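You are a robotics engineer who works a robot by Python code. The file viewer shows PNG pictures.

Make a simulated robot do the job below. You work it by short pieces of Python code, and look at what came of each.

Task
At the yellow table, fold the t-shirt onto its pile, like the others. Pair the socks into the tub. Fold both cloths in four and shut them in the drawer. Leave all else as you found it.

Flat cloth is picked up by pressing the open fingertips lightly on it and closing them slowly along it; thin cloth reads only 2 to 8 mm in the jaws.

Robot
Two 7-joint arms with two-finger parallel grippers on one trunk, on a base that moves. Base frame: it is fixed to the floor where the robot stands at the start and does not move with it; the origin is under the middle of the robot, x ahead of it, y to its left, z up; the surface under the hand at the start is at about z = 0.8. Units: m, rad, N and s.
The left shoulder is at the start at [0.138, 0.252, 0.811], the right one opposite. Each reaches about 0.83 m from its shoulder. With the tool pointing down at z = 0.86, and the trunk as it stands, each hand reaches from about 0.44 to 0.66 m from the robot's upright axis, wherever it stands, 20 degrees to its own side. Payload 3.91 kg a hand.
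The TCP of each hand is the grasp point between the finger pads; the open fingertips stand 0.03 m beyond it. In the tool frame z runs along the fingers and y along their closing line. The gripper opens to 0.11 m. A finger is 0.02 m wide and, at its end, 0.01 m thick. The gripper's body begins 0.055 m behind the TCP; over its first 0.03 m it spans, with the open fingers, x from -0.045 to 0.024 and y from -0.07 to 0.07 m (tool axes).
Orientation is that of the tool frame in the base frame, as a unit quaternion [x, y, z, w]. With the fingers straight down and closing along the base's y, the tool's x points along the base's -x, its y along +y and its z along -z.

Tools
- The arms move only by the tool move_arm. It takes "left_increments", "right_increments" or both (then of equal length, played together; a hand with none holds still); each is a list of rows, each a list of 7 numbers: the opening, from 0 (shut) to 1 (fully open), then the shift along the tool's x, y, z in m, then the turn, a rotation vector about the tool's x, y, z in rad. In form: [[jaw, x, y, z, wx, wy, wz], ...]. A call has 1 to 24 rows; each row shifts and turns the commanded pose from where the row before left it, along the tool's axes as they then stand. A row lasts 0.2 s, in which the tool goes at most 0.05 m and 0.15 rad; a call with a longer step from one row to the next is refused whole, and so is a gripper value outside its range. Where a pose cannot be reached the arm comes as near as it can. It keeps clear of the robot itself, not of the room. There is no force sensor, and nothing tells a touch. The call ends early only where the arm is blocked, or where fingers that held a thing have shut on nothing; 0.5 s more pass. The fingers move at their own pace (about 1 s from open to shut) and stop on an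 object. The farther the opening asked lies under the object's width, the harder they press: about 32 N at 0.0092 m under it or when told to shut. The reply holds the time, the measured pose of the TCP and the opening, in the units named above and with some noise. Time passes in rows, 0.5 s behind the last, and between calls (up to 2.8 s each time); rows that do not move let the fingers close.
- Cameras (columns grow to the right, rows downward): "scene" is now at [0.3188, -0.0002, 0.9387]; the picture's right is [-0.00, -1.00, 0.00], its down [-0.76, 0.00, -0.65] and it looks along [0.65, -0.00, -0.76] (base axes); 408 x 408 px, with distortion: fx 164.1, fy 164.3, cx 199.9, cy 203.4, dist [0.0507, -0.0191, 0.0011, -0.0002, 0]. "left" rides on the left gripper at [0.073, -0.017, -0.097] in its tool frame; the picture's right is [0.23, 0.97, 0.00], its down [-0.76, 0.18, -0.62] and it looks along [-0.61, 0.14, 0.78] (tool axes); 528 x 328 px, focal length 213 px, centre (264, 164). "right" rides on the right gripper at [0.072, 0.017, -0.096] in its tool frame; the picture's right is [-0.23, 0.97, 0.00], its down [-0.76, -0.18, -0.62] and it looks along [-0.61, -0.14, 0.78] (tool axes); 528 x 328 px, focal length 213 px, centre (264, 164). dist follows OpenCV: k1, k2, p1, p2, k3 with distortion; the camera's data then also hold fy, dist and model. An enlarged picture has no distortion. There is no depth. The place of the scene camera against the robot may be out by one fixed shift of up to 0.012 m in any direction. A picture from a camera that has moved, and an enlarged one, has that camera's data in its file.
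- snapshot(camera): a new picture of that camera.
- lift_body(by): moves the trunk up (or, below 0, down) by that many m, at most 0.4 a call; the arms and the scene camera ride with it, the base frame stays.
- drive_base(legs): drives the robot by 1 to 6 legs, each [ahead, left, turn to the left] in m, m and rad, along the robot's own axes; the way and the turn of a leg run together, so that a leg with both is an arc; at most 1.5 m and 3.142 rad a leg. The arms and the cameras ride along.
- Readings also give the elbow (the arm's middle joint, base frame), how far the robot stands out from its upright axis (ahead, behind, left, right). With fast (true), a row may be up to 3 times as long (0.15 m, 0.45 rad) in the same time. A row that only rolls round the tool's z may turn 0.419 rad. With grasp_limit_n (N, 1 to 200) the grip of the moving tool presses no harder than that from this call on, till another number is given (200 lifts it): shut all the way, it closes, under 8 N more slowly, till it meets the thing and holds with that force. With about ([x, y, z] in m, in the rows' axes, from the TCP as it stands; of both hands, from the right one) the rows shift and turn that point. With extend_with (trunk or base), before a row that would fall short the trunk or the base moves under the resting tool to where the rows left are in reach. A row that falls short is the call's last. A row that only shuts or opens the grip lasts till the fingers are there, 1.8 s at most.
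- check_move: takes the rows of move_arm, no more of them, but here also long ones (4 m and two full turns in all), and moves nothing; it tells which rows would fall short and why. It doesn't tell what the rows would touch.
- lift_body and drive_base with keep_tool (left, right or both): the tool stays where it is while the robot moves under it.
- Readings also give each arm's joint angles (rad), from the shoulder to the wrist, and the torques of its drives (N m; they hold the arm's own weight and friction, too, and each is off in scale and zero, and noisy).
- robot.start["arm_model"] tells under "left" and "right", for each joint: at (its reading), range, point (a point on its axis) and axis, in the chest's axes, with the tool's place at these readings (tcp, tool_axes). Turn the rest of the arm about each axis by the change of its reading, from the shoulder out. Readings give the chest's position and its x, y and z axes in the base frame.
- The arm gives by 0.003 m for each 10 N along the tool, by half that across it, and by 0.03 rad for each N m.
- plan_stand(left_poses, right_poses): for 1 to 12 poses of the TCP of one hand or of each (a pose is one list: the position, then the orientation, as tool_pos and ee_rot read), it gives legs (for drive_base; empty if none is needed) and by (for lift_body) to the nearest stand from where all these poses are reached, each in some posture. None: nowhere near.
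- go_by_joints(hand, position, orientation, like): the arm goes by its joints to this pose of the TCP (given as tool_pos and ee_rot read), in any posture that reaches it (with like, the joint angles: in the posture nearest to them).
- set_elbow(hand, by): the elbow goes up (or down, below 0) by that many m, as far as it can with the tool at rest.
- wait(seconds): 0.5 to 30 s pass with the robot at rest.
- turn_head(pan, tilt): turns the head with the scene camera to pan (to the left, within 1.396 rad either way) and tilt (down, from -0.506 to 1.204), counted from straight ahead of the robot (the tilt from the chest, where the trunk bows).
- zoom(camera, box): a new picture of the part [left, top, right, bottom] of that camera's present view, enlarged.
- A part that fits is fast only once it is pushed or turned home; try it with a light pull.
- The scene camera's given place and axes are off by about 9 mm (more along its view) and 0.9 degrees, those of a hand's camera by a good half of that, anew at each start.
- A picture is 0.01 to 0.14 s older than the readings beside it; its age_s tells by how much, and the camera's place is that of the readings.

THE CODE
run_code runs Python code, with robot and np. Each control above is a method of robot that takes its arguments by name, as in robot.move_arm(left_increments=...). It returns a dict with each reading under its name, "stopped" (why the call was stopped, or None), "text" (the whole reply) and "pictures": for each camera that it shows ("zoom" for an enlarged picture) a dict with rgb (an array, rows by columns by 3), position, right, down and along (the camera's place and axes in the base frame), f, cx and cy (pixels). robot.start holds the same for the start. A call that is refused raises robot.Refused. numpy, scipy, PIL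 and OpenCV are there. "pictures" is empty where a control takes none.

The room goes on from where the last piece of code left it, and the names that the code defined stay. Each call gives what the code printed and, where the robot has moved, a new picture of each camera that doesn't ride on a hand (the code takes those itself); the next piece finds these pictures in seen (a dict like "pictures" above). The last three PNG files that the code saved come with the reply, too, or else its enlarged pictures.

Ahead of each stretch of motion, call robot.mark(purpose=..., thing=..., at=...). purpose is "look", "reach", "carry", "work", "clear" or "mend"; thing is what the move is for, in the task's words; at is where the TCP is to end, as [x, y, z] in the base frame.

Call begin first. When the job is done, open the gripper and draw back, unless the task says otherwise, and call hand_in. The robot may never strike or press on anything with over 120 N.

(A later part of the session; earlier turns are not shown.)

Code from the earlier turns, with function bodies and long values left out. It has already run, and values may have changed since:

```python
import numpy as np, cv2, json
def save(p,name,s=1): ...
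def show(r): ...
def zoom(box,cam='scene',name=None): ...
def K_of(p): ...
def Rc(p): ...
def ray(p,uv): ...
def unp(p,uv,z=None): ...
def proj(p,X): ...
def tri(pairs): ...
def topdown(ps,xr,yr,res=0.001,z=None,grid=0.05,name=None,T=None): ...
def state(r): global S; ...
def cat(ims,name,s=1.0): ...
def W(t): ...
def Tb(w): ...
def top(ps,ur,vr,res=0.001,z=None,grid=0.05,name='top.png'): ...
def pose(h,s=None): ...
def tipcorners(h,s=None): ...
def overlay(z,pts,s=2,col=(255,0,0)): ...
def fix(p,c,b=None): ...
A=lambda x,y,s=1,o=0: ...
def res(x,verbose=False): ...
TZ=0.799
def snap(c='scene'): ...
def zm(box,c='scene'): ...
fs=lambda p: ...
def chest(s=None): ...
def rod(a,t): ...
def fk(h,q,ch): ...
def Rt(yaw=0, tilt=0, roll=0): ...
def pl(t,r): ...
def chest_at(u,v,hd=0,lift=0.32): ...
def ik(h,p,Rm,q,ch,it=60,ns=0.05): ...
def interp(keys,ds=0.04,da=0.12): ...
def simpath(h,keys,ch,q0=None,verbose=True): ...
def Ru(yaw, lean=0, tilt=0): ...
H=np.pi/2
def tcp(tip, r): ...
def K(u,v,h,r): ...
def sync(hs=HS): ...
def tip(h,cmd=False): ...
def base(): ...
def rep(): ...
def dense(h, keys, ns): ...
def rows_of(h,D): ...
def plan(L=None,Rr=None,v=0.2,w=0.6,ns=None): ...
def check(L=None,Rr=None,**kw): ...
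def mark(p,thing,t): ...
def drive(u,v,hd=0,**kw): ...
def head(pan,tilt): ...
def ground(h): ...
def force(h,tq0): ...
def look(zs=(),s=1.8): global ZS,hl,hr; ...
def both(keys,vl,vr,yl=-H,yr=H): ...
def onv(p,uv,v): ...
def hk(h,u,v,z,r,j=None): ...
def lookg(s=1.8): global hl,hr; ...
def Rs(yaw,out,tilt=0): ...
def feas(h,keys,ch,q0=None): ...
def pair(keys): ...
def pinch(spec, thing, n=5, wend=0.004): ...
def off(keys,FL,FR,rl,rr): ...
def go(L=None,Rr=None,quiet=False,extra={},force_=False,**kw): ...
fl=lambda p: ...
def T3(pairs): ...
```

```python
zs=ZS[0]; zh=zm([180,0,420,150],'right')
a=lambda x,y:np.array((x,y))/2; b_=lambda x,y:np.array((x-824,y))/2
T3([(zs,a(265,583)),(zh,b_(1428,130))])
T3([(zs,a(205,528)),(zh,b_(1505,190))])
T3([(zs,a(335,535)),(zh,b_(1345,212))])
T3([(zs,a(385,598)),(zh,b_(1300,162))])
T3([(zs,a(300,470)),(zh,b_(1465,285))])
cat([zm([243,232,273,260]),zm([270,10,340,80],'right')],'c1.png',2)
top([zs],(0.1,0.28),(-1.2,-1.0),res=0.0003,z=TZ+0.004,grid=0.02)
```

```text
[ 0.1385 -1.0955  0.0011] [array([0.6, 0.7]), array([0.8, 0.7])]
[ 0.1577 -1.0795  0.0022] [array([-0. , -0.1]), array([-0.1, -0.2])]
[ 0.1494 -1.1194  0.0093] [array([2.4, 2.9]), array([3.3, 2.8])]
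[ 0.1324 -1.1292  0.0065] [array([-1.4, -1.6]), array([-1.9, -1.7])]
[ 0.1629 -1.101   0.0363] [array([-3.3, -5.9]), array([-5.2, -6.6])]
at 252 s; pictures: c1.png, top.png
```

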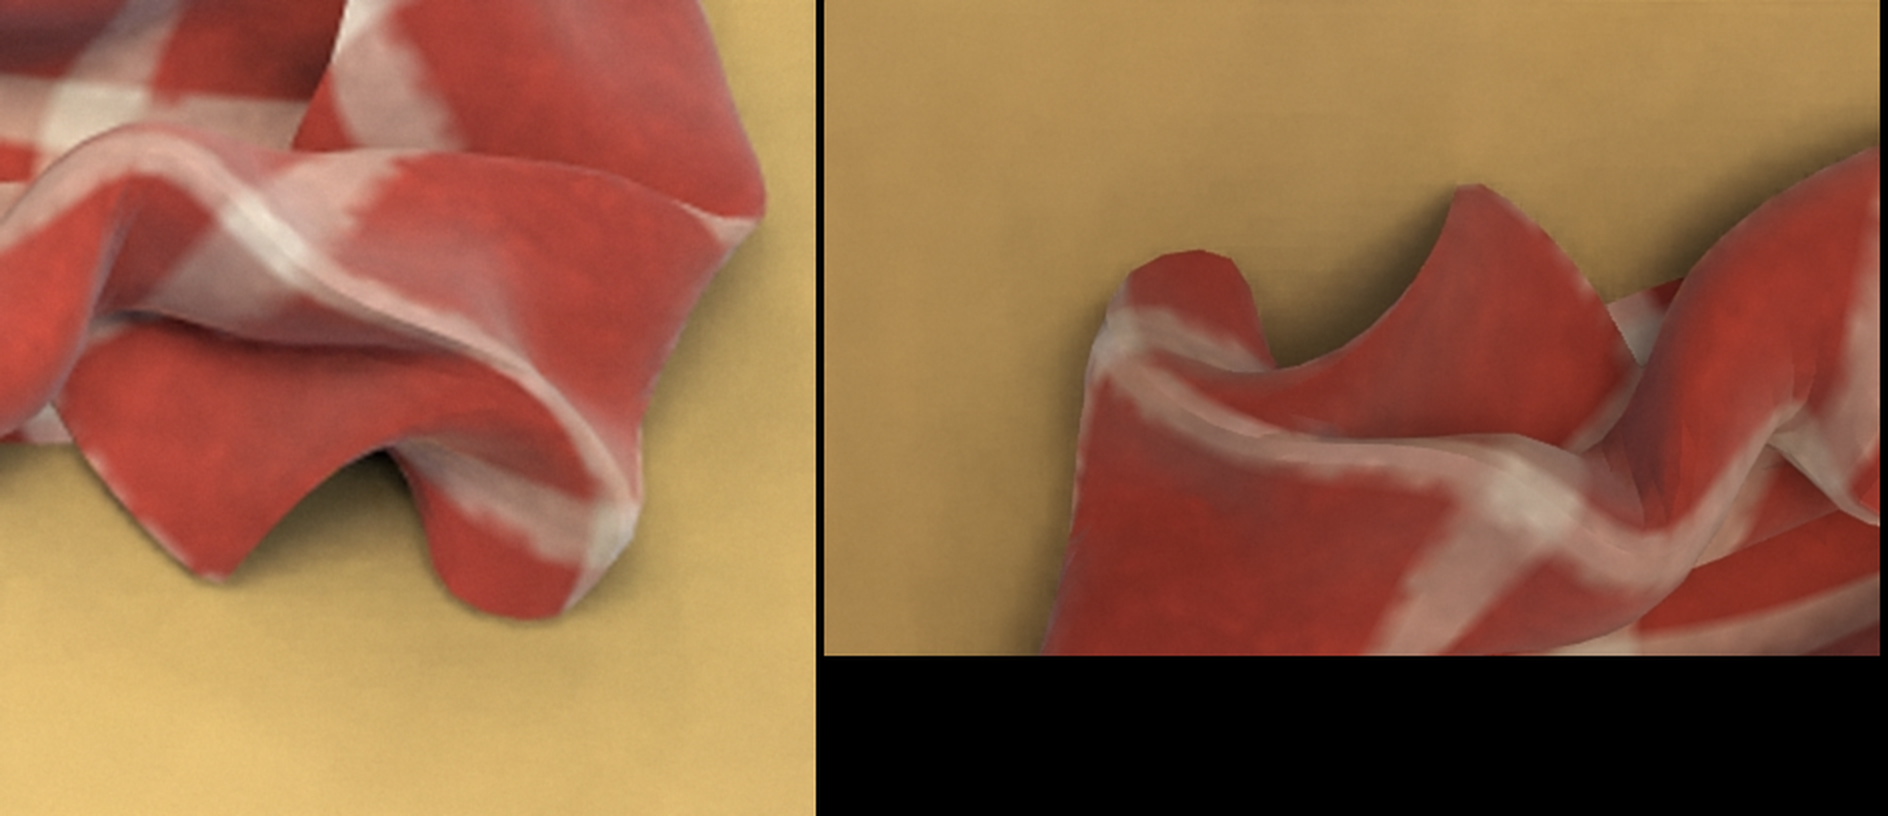

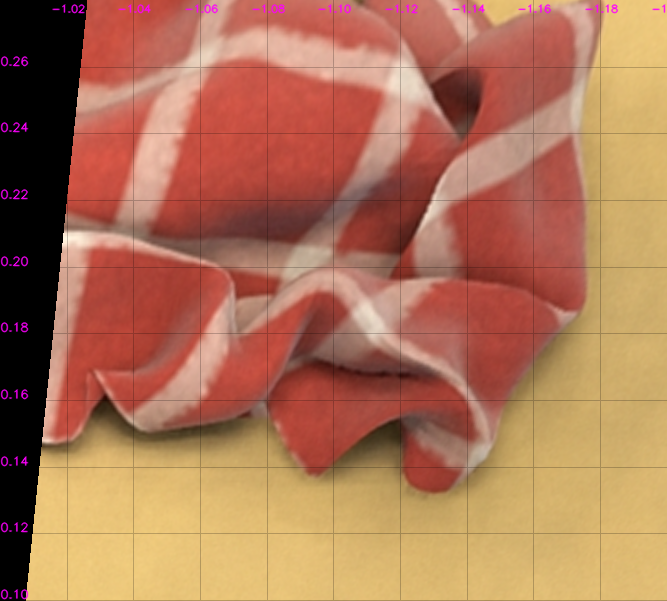

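```python
rep()
sc=snap('scene'); hl=snap('left'); hr=snap('right')
from PIL import Image
Image.fromarray(sc['rgb']).resize((1020,1020),Image.LANCZOS).save('a.png')
Image.fromarray(np.vstack([hl['rgb'],hr['rgb']])).resize((1056,1312),Image.LANCZOS).save('b.png')
```

```text
left tip [ 0.1593 -0.7349  0.0658] err mm [-0.7  0.  -0.4] rot [ 0.003 -0.     0.005] w 0.0024 q [1.864, 0.74, -1.522, 1.838, 1.433, -1.545, -0.475] tq [20.87, 0.28, 8.91, -0.02, 0.03, -0.1, 0.11]
right tip [ 0.1699 -1.169   0.1402] err mm [-0.2  1.   0.2] rot [ 0.002 -0.002 -0.   ] w 0.0408 q [2.005, 0.84, -1.484, 1.833, 1.571, -1.639, 1.098] tq [10.38, -2.73, 11.88, -0.83, -0.21, -0.31, 0.21]
t 251.9 base [-0.3333 -0.9305  0.002 ] chest z 1.1499 stopped None
at 252 s; pictures: a.png, b.png
```

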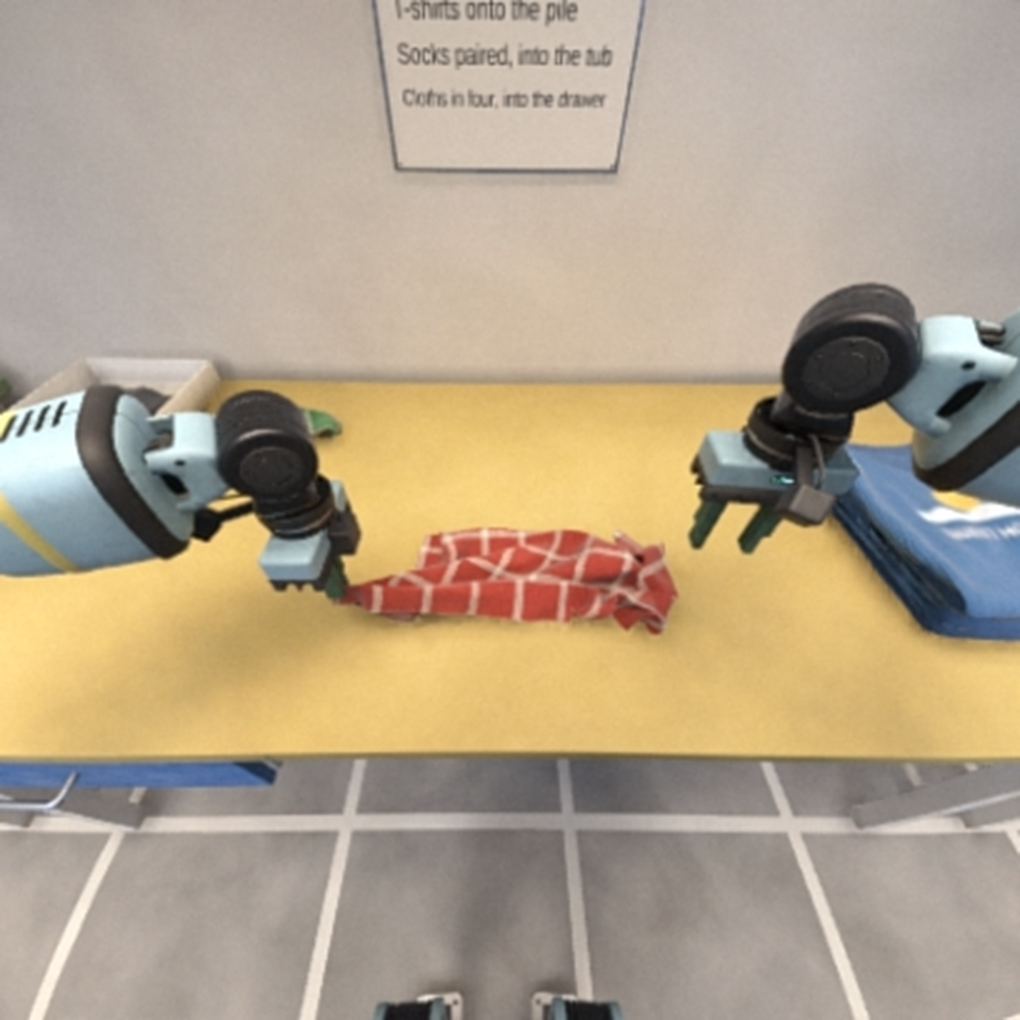

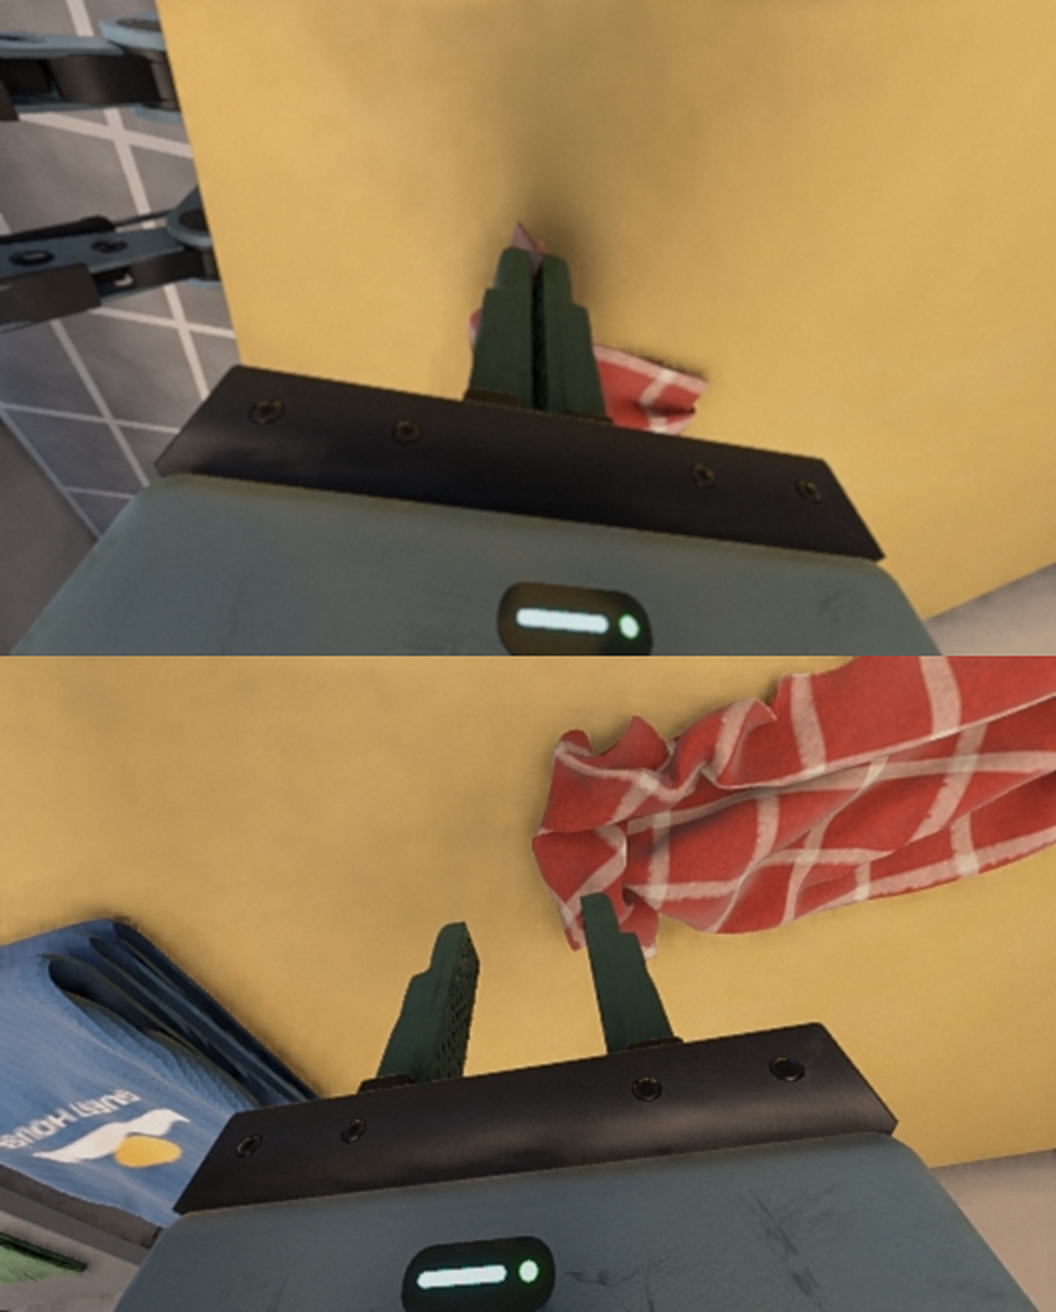

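```python
z1=zm([215,200,283,268]); z2=zm([255,0,425,160],'right')
print(z1['rgb'].shape,z2['rgb'].shape)
cat([z1],'a.png',2.5); cat([z2],'b.png',2.5)
```

```text
(408, 408, 3) (328, 528, 3)
at 252 s; pictures: a.png, b.png
```

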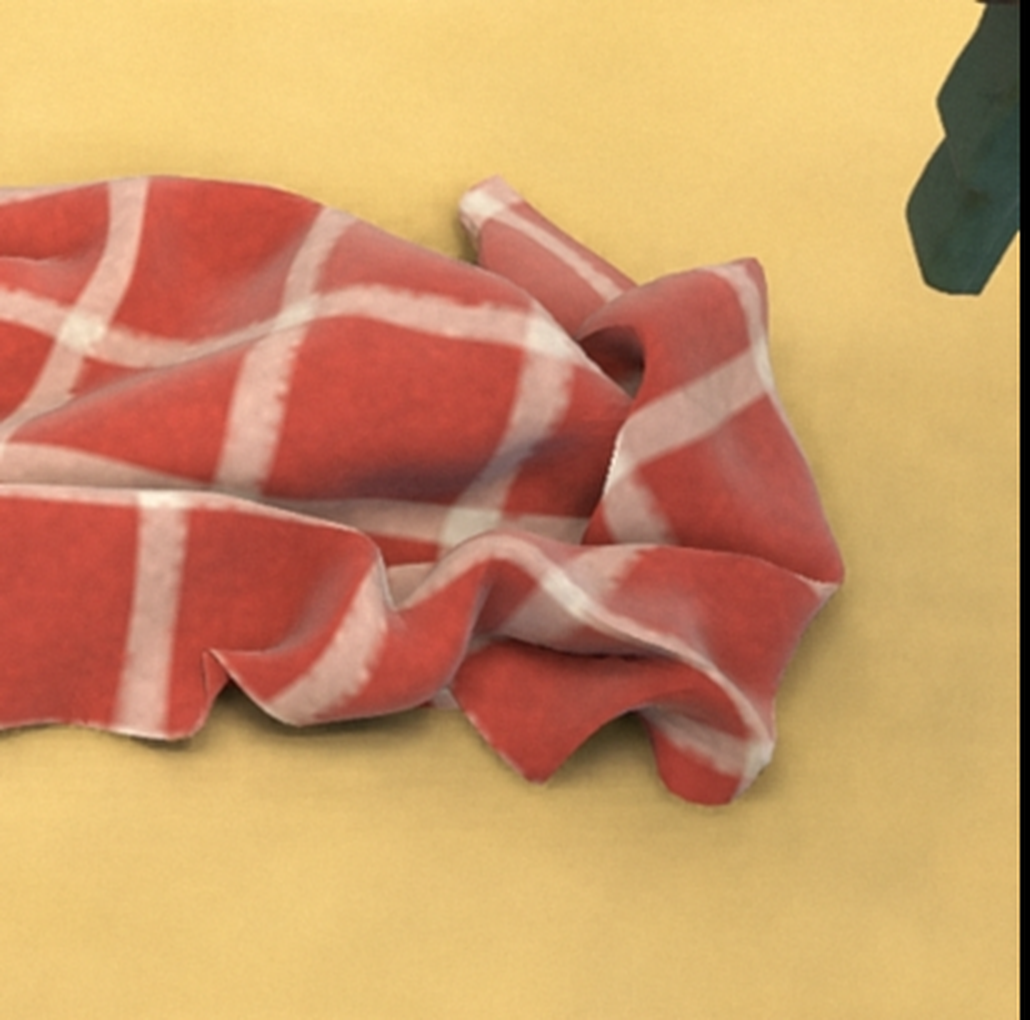

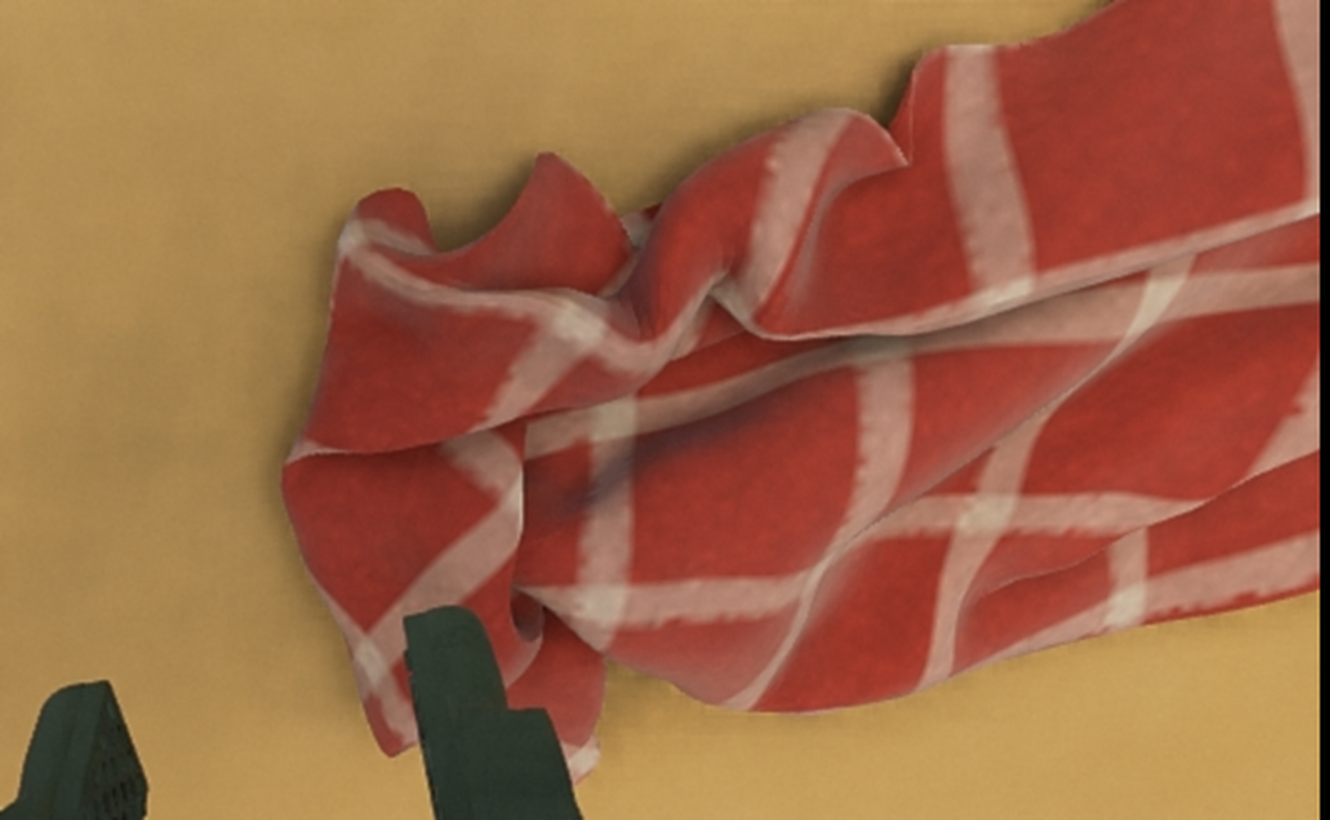

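```python
s=2.5
def P(a,b): return T3([(z1,np.array(a)/s),(z2,np.array(b)/s)])
for n,a,b in [('cross48',(762,752),(350,238)),('tip',(540,780),(546,154)),('cross42',(572,597),(580,322)),('lobeL',(668,788),(415,195)),('lobeR',(725,802),(370,195)),('arch',(640,711),(440,254)),('rightpt',(835,588),(290,458)),('e42',(440,700),(636,228))]:
    print(n,end=' '); P(a,b)
top([z1],(0.09,0.24),(-1.22,-1.02),0.0002,TZ+0.005,0.01,'top.png')
```

```text
cross48 [ 0.1379 -1.1399  0.0154] [array([0.7, 0.7]), array([0.7, 0.5])]
tip [ 0.1383 -1.0957  0.0024] [array([0.1, 0. ]), array([ 0., -0.])]
cross42 [ 0.1639 -1.1002  0.0351] [array([-0.3, -0.6]), array([-0.4, -0.6])]
lobeL [ 0.1372 -1.1238  0.0005] [array([0.7, 0.7]), array([0.6, 0.5])]
lobeR [ 0.1329 -1.1336  0.0036] [array([-0.2, -0.2]), array([-0.2, -0.2])]
arch [ 0.1507 -1.1207  0.0062] [array([2.9, 3.5]), array([3.1, 2.7])]
rightpt [ 0.178  -1.167   0.0152] [array([0.3, 0.3]), array([0.3, 0.2])]
e42 [ 0.1595 -1.0786 -0.0011] [array([-0.2, -0.5]), array([-0.3, -0.5])]
at 252 s; pictures: top.png
```

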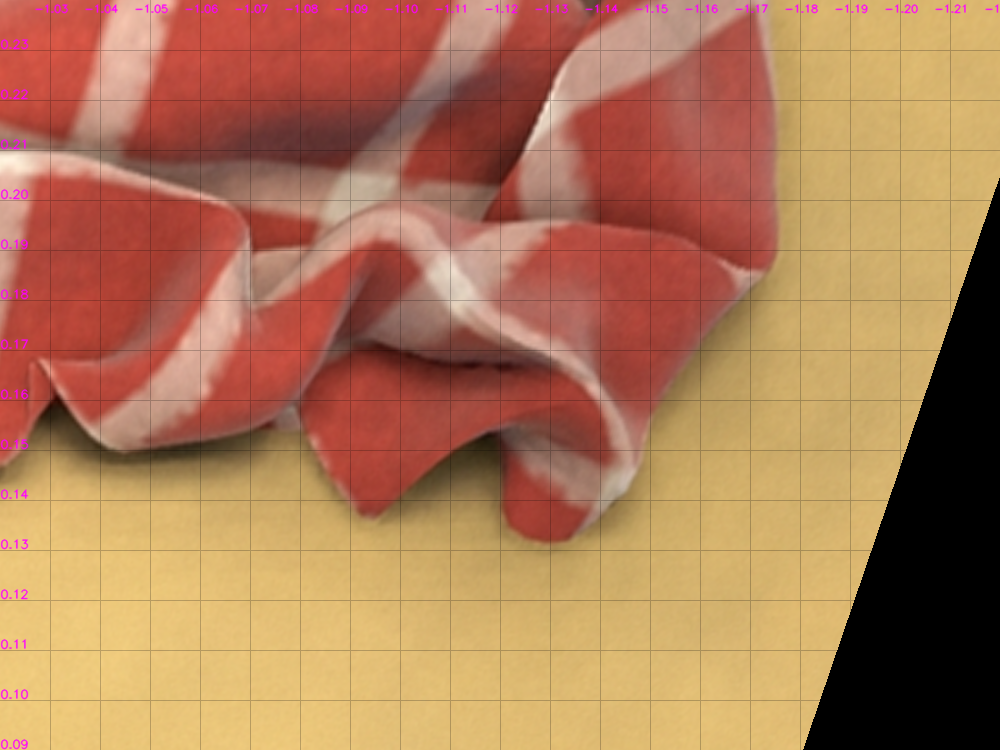

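```python
Rr0=Rt(-0.1)
mark('reach','corner of the red cloth',(0.149,-1.121,0.0))
go(None,[hk('right',0.148,-1.121,0.055,Rr0,0.033),hk('right',0.148,-1.121,0.02,Rr0,0.033)],v=[0.2,0.1],quiet=True)
ok=pinch({'right':(0.148,-1.121,-0.002,Rr0,0)},'corner of the red cloth',n=3)
print(ok); look([[215,200,283,268]])
```

```text
press {'right': np.float64(0.003)}
left tip [ 0.1592 -0.7346  0.0658] err mm [-0.8  0.3 -0.4] rot [ 0.003 -0.     0.005] w 0.0024 q [1.866, 0.74, -1.52, 1.84, 1.435, -1.546, -0.473] tq [20.51, 0.71, 8.8, 0.15, 0.05, -0.09, 0.06]
right tip [ 0.1492 -1.1187  0.0011] err mm [1.1 2.1 3.1] rot [ 0.008 -0.005 -0.   ] w 0.0018 q [1.798, 0.73, -1.628, 1.836, 1.342, -1.403, 1.234] tq [9.36, -0.42, 8.65, 0.64, -0.21, -0.41, 0.24]
t 257.1 base [-0.3333 -0.9305  0.002 ] chest z 1.1487 stopped None
True
at 257 s; pictures: scene, c1.png, c2.png
```

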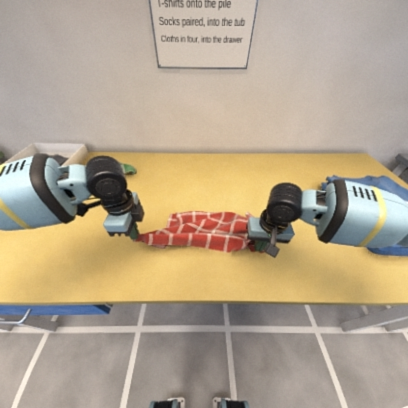

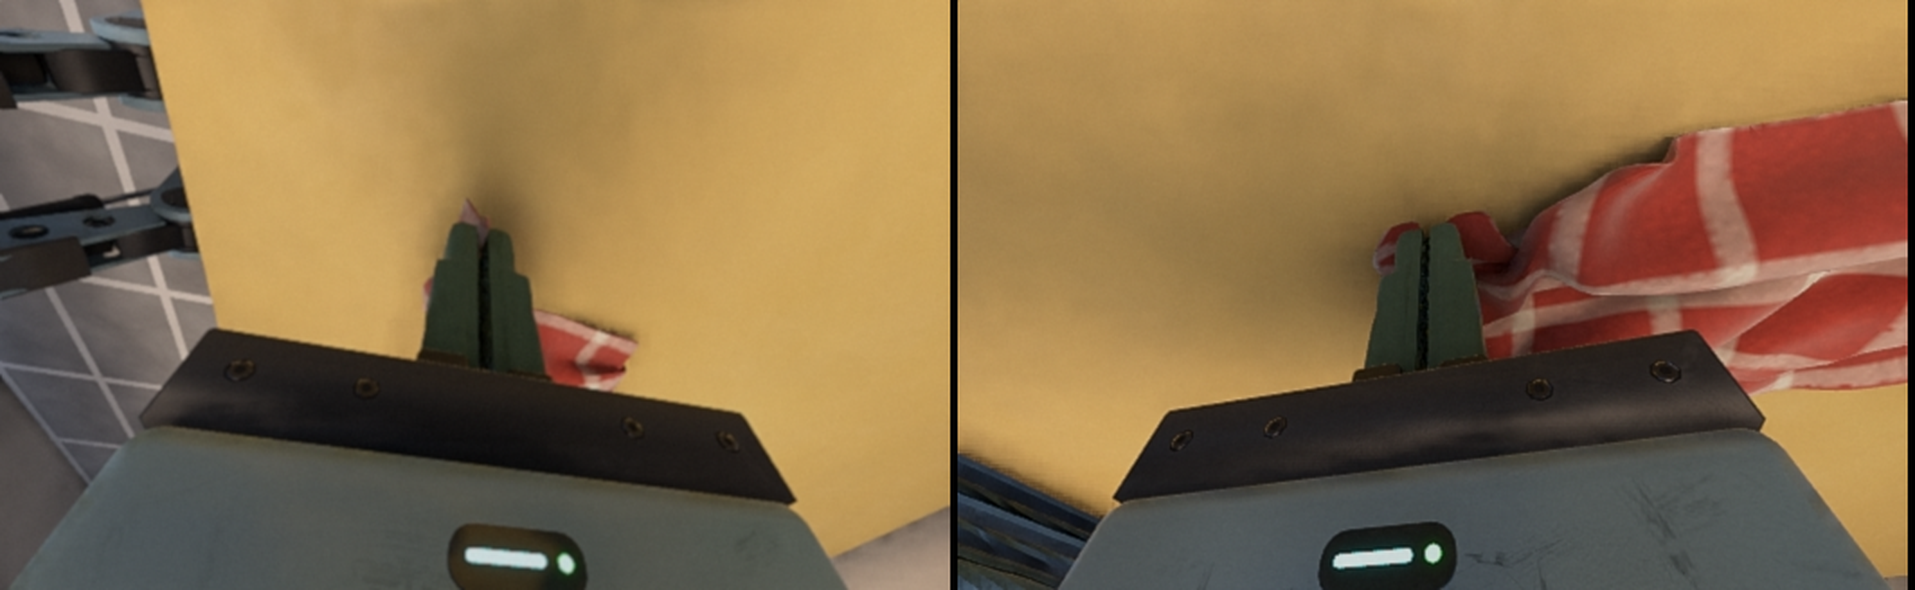

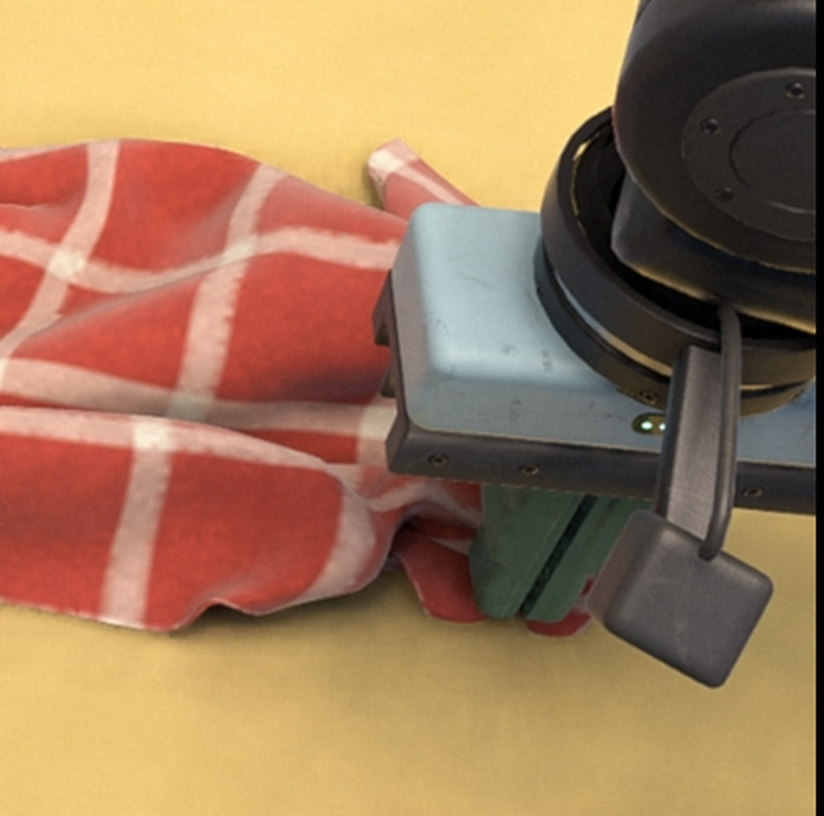

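```python
print(Tb(sc['position'])-[0,0,TZ])
def LR(keys,yr=-0.1):
    # keys: (u, vL, vR, h, lean)
    return [hk('left',k[0],k[1],k[3],Ru(-H,k[4])) for k in keys],[hk('right',k[0],k[2],k[3],Ru(yr,k[4])) for k in keys]
L,Rr=LR([(0.15,-0.73,-1.125,0.12,0.05),(0.14,-0.72,-1.14,0.27,0.3),(0.13,-0.715,-1.145,0.39,0.5)])
mark('work','spread the red cloth',L[-1])
go(L,Rr,v=0.2)
ZS=[zm([90,70,310,290])]; cat(ZS,'c2.png',2.4)
hl=snap('left'); hr=snap('right'); cat([hl,hr],'c1.png',1.8)
```

```text
[-0.1157 -0.9275  0.4968]
left tip [ 0.1284 -0.716   0.3967] err mm [-1.6 -0.8  0.5] rot [-0.005 -0.001 -0.007] w 0.0024 q [2.527, 0.853, -1.319, 2.044, 1.688, -1.784, -0.375] tq [15.92, -0.07, 6.07, -5.31, -0.58, -1.02, 0.02]
right tip [ 0.1284 -1.1415  0.3922] err mm [-1.6  3.1  2.2] rot [0.009 0.001 0.007] w 0.0018 q [2.505, 0.853, -1.3, 2.061, 1.679, -1.791, 1.321] tq [8.42, -1.82, 8.51, -6.39, -1.2, -1.55, 0.4]
t 259.9 base [-0.3334 -0.9305  0.002 ] chest z 1.1495 stopped None
at 261 s; pictures: scene, c2.png, c1.png
```

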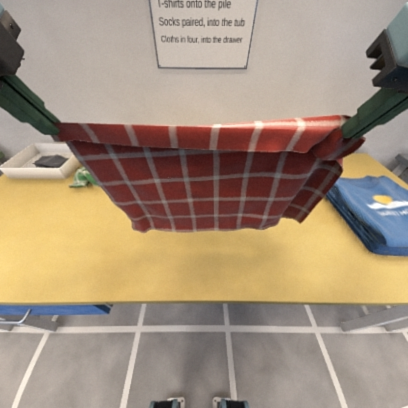

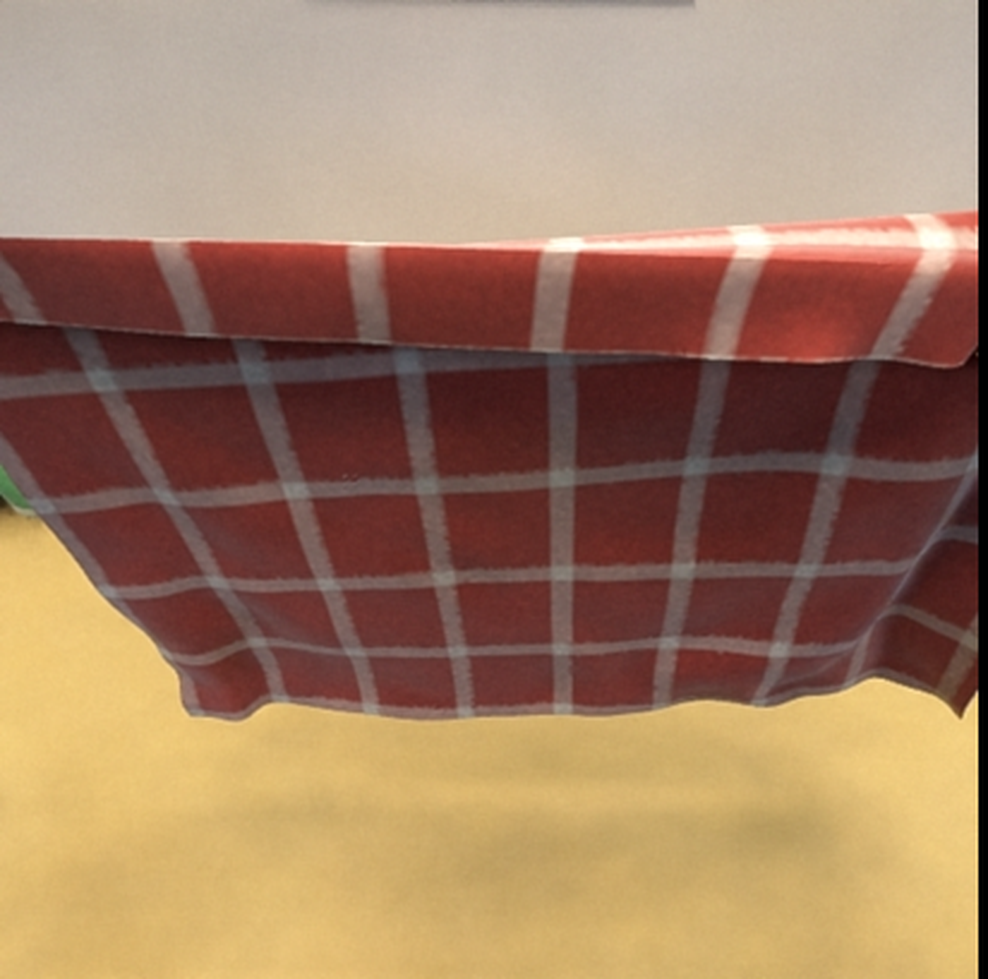

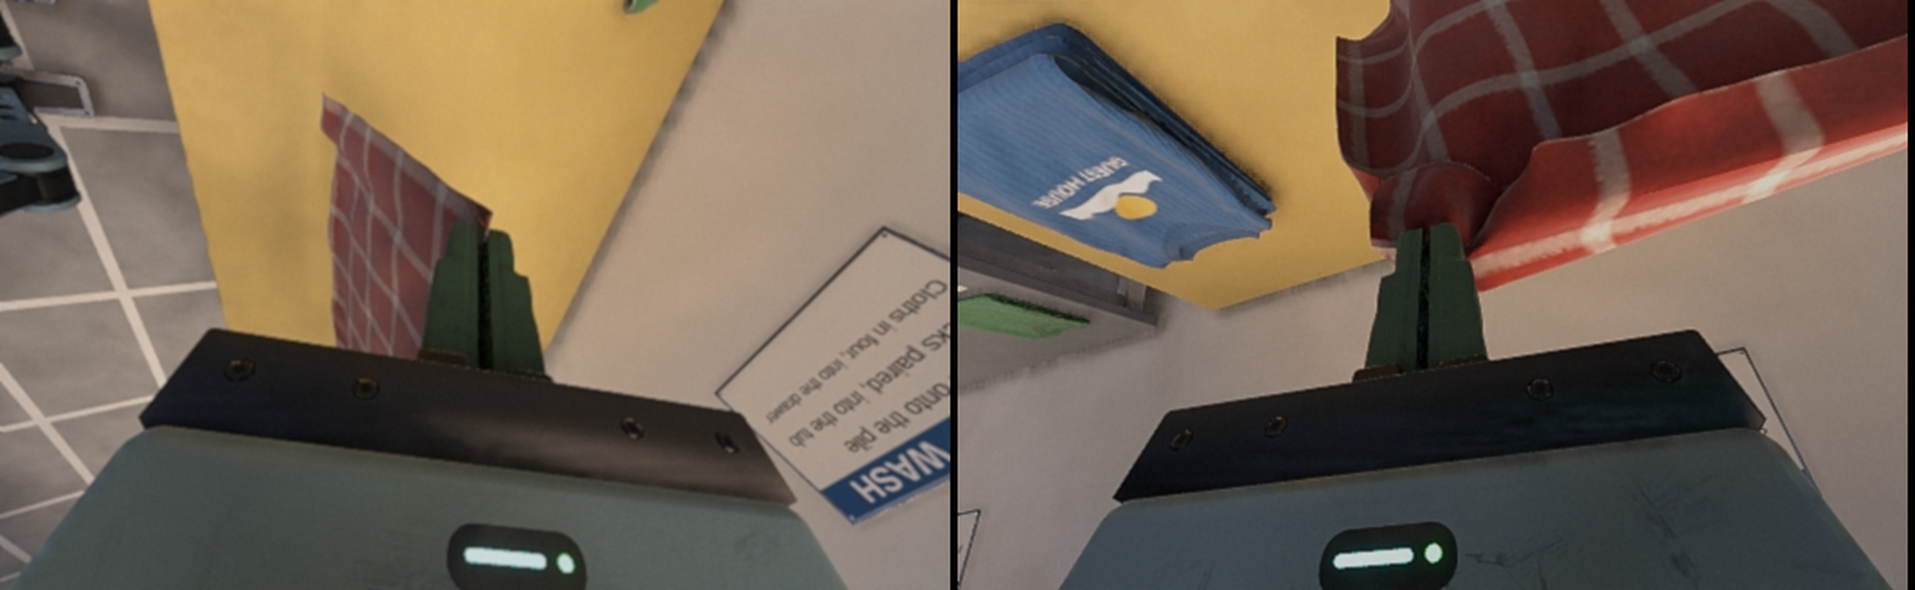

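```python
z1=zm([245,85,395,235]); z2=zm([30,95,180,245]); cat([z1,z2],'a.png',2.3)
z3=zm([150,0,400,155],'right'); cat([z3],'b.png',2.5)
sc=snap('scene')
# project on the vertical plane u=0.135
def vplane(p,u0,vr,hr_,res=0.0006,name='c.png',grid=0.05):
    vs=np.arange(vr[1],vr[0],-res); hs=np.arange(hr_[1],hr_[0],-res)
    Vg,Hg=np.meshgrid(vs,hs); Pt=np.stack([np.full(Vg.size,u0),Vg.ravel(),Hg.ravel()+TZ],1)
    return vs,hs,Pt
```

```text
at 264 s; pictures: a.png, b.png
```

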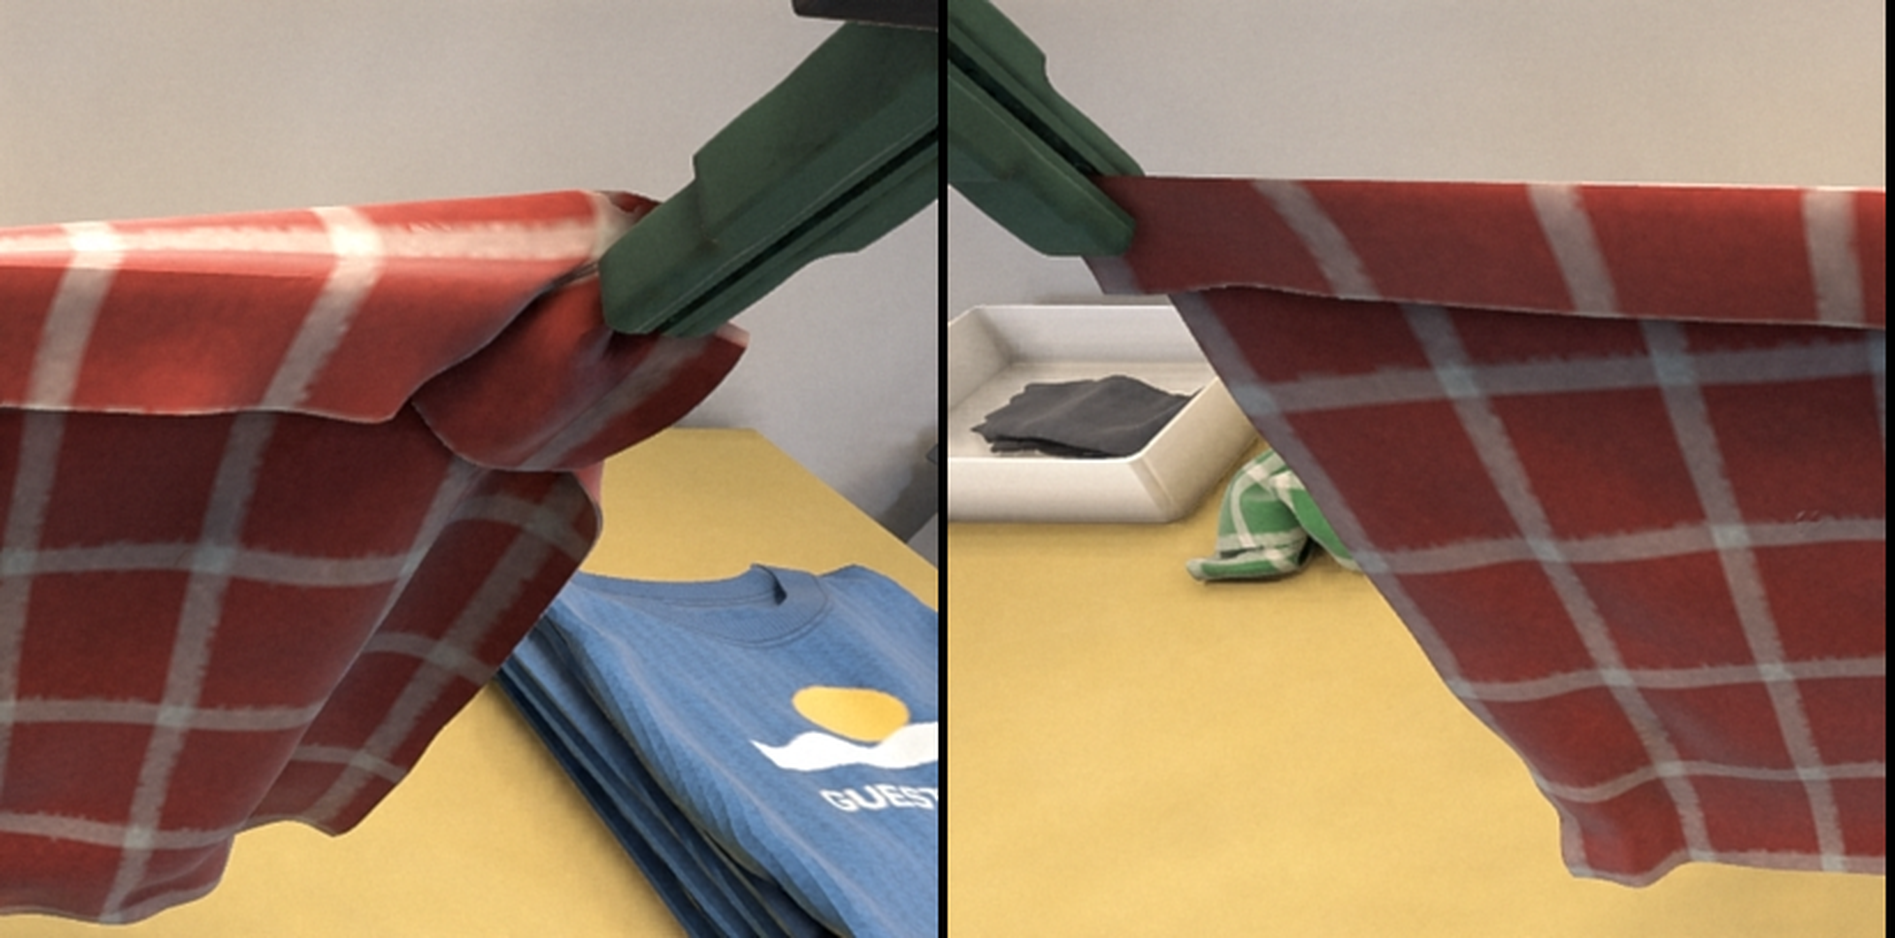

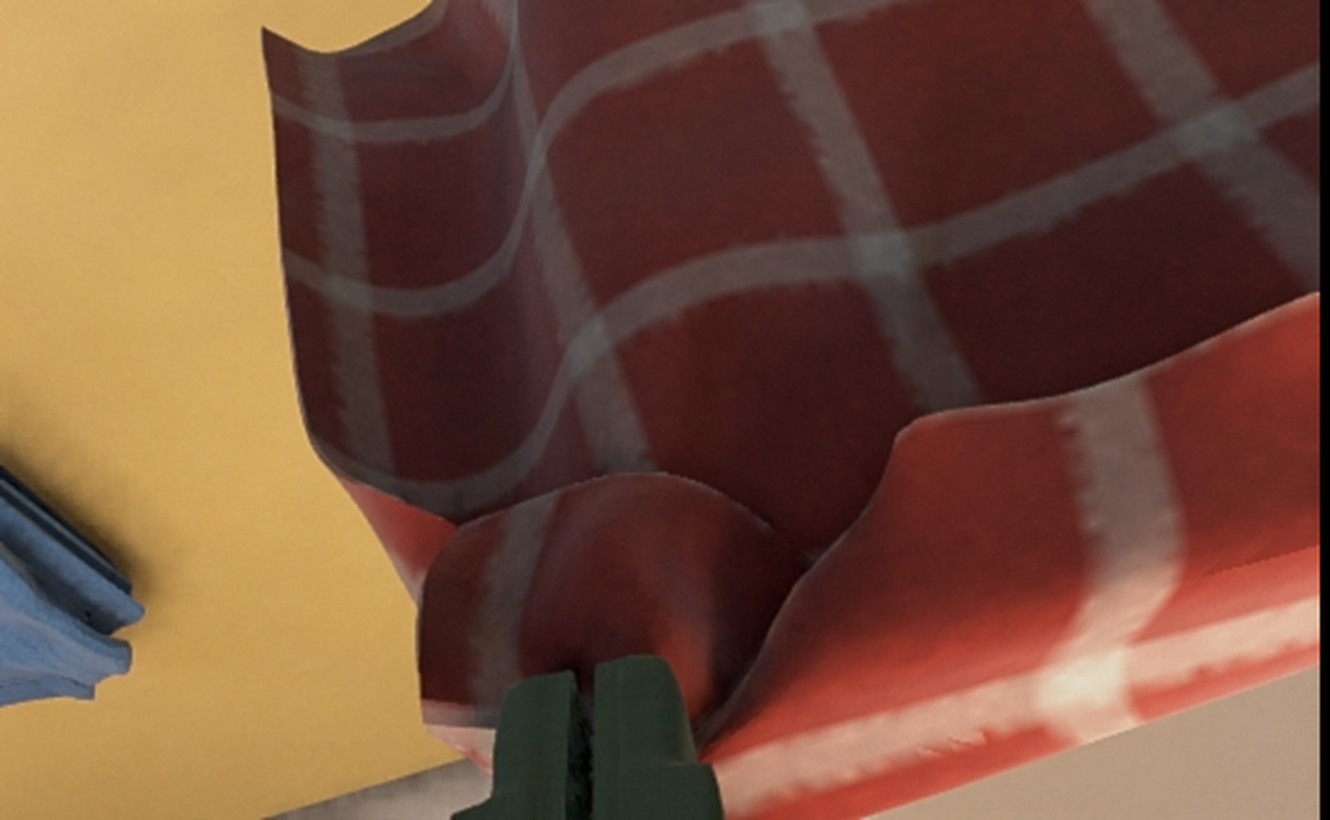

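```python
vl,vr=-0.715,-1.137
L,Rr=LR([(0.27,vl,vr,0.385,0.55),(0.375,vl,vr,0.35,0.6),(0.355,vl,vr,0.285,0.55),(0.22,vl,vr,0.17,0.35),(0.08,vl,vr,0.09,0.1),(0.003,vl,vr,0.06,-0.05),(-0.015,vl,vr,0.012,-0.1)])
print(check(L,Rr))
```

```text
check 24 rows: every row is in reach
every row is in reach
at 264 s; pictures: scene
```

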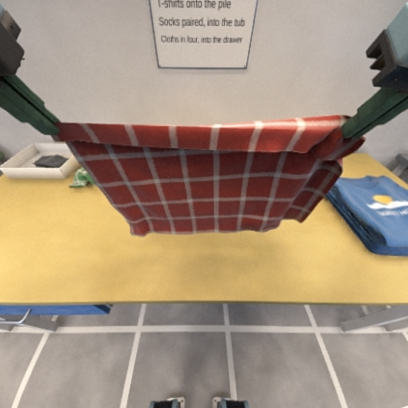

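```python
mark('work','lay the red cloth flat',L[-1])
go(L,Rr,v=[0.2,0.17,0.15,0.18,0.18,0.15,0.12])
ZS=[zm([90,150,310,370])]; cat(ZS,'c2.png',2.4)
hl=snap('left'); hr=snap('right'); cat([hl,hr],'c1.png',1.8)
```

```text
left tip [-0.0146 -0.7155  0.0187] err mm [ 0.1 -0.4  0.5] rot [-0.002 -0.008 -0.002] w 0.0024 q [1.813, 0.976, -1.731, 2.374, 1.332, -1.436, -0.159] tq [13.39, 2.44, 5.8, 0.99, 0.02, -0.56, 0.0]
right tip [-0.0144 -1.1353  0.014 ] err mm [0.6 1.6 2. ] rot [ 0.004 -0.002 -0.002] w 0.0018 q [1.799, 0.942, -1.735, 2.363, 1.321, -1.433, 1.552] tq [7.91, 1.2, 8.33, 1.99, -0.18, -1.02, 0.3]
t 270.8 base [-0.3333 -0.9305  0.002 ] chest z 1.1502 stopped None
at 271 s; pictures: scene, c2.png, c1.png
```

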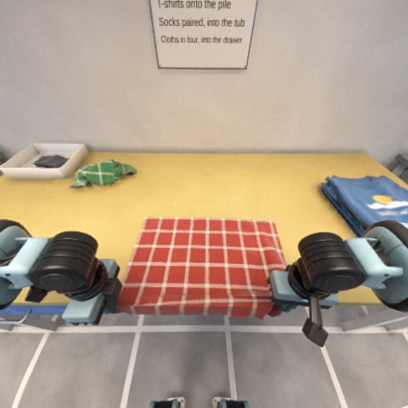

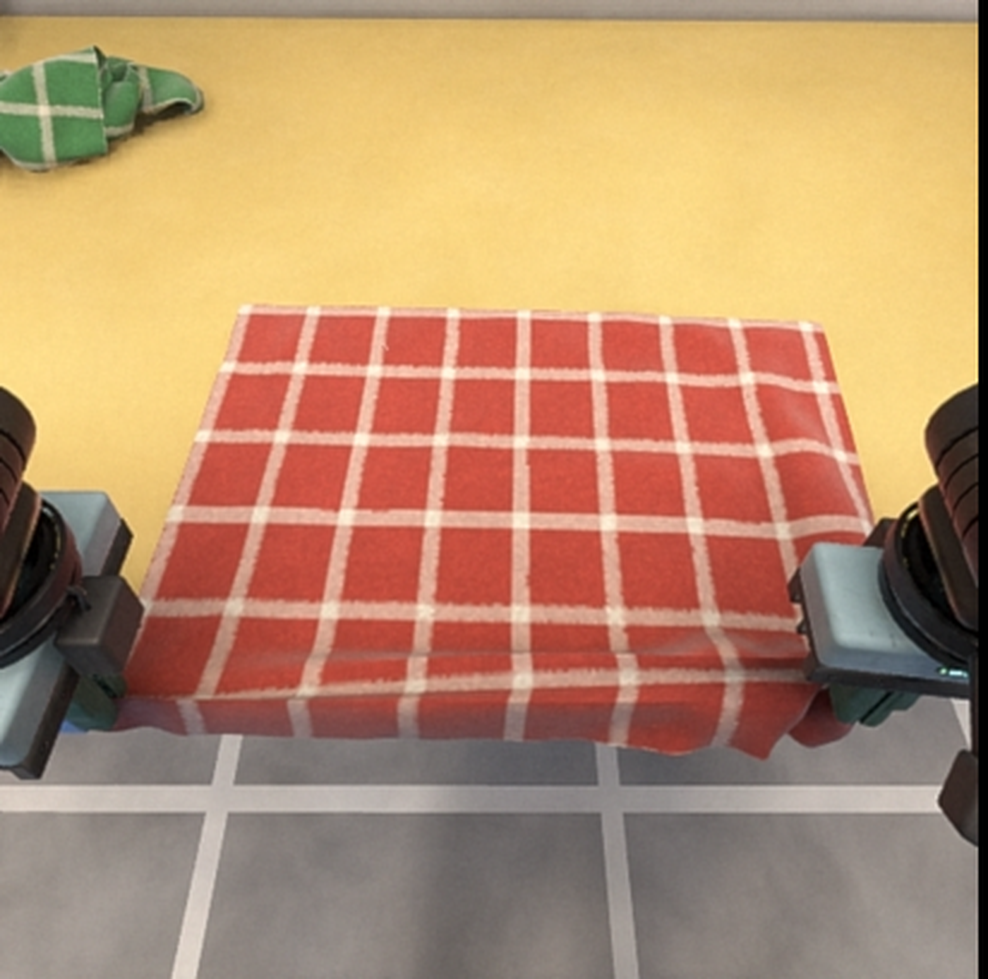

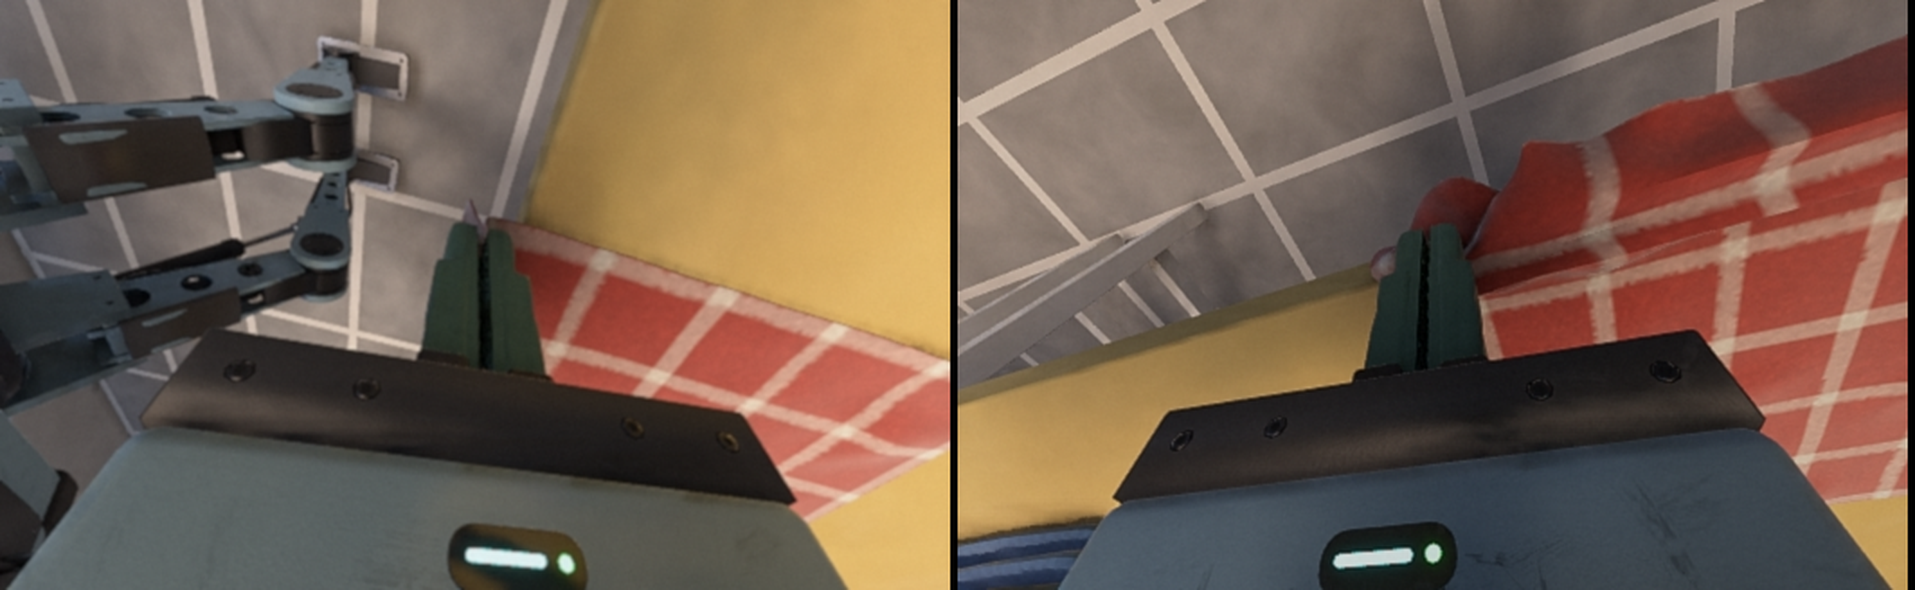

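```python
top([ZS[0]],(-0.08,0.36),(-1.26,-0.66),0.0005,TZ+0.001,0.02,'top.png'); None
```

```text
at 271 s; pictures: top.png
```

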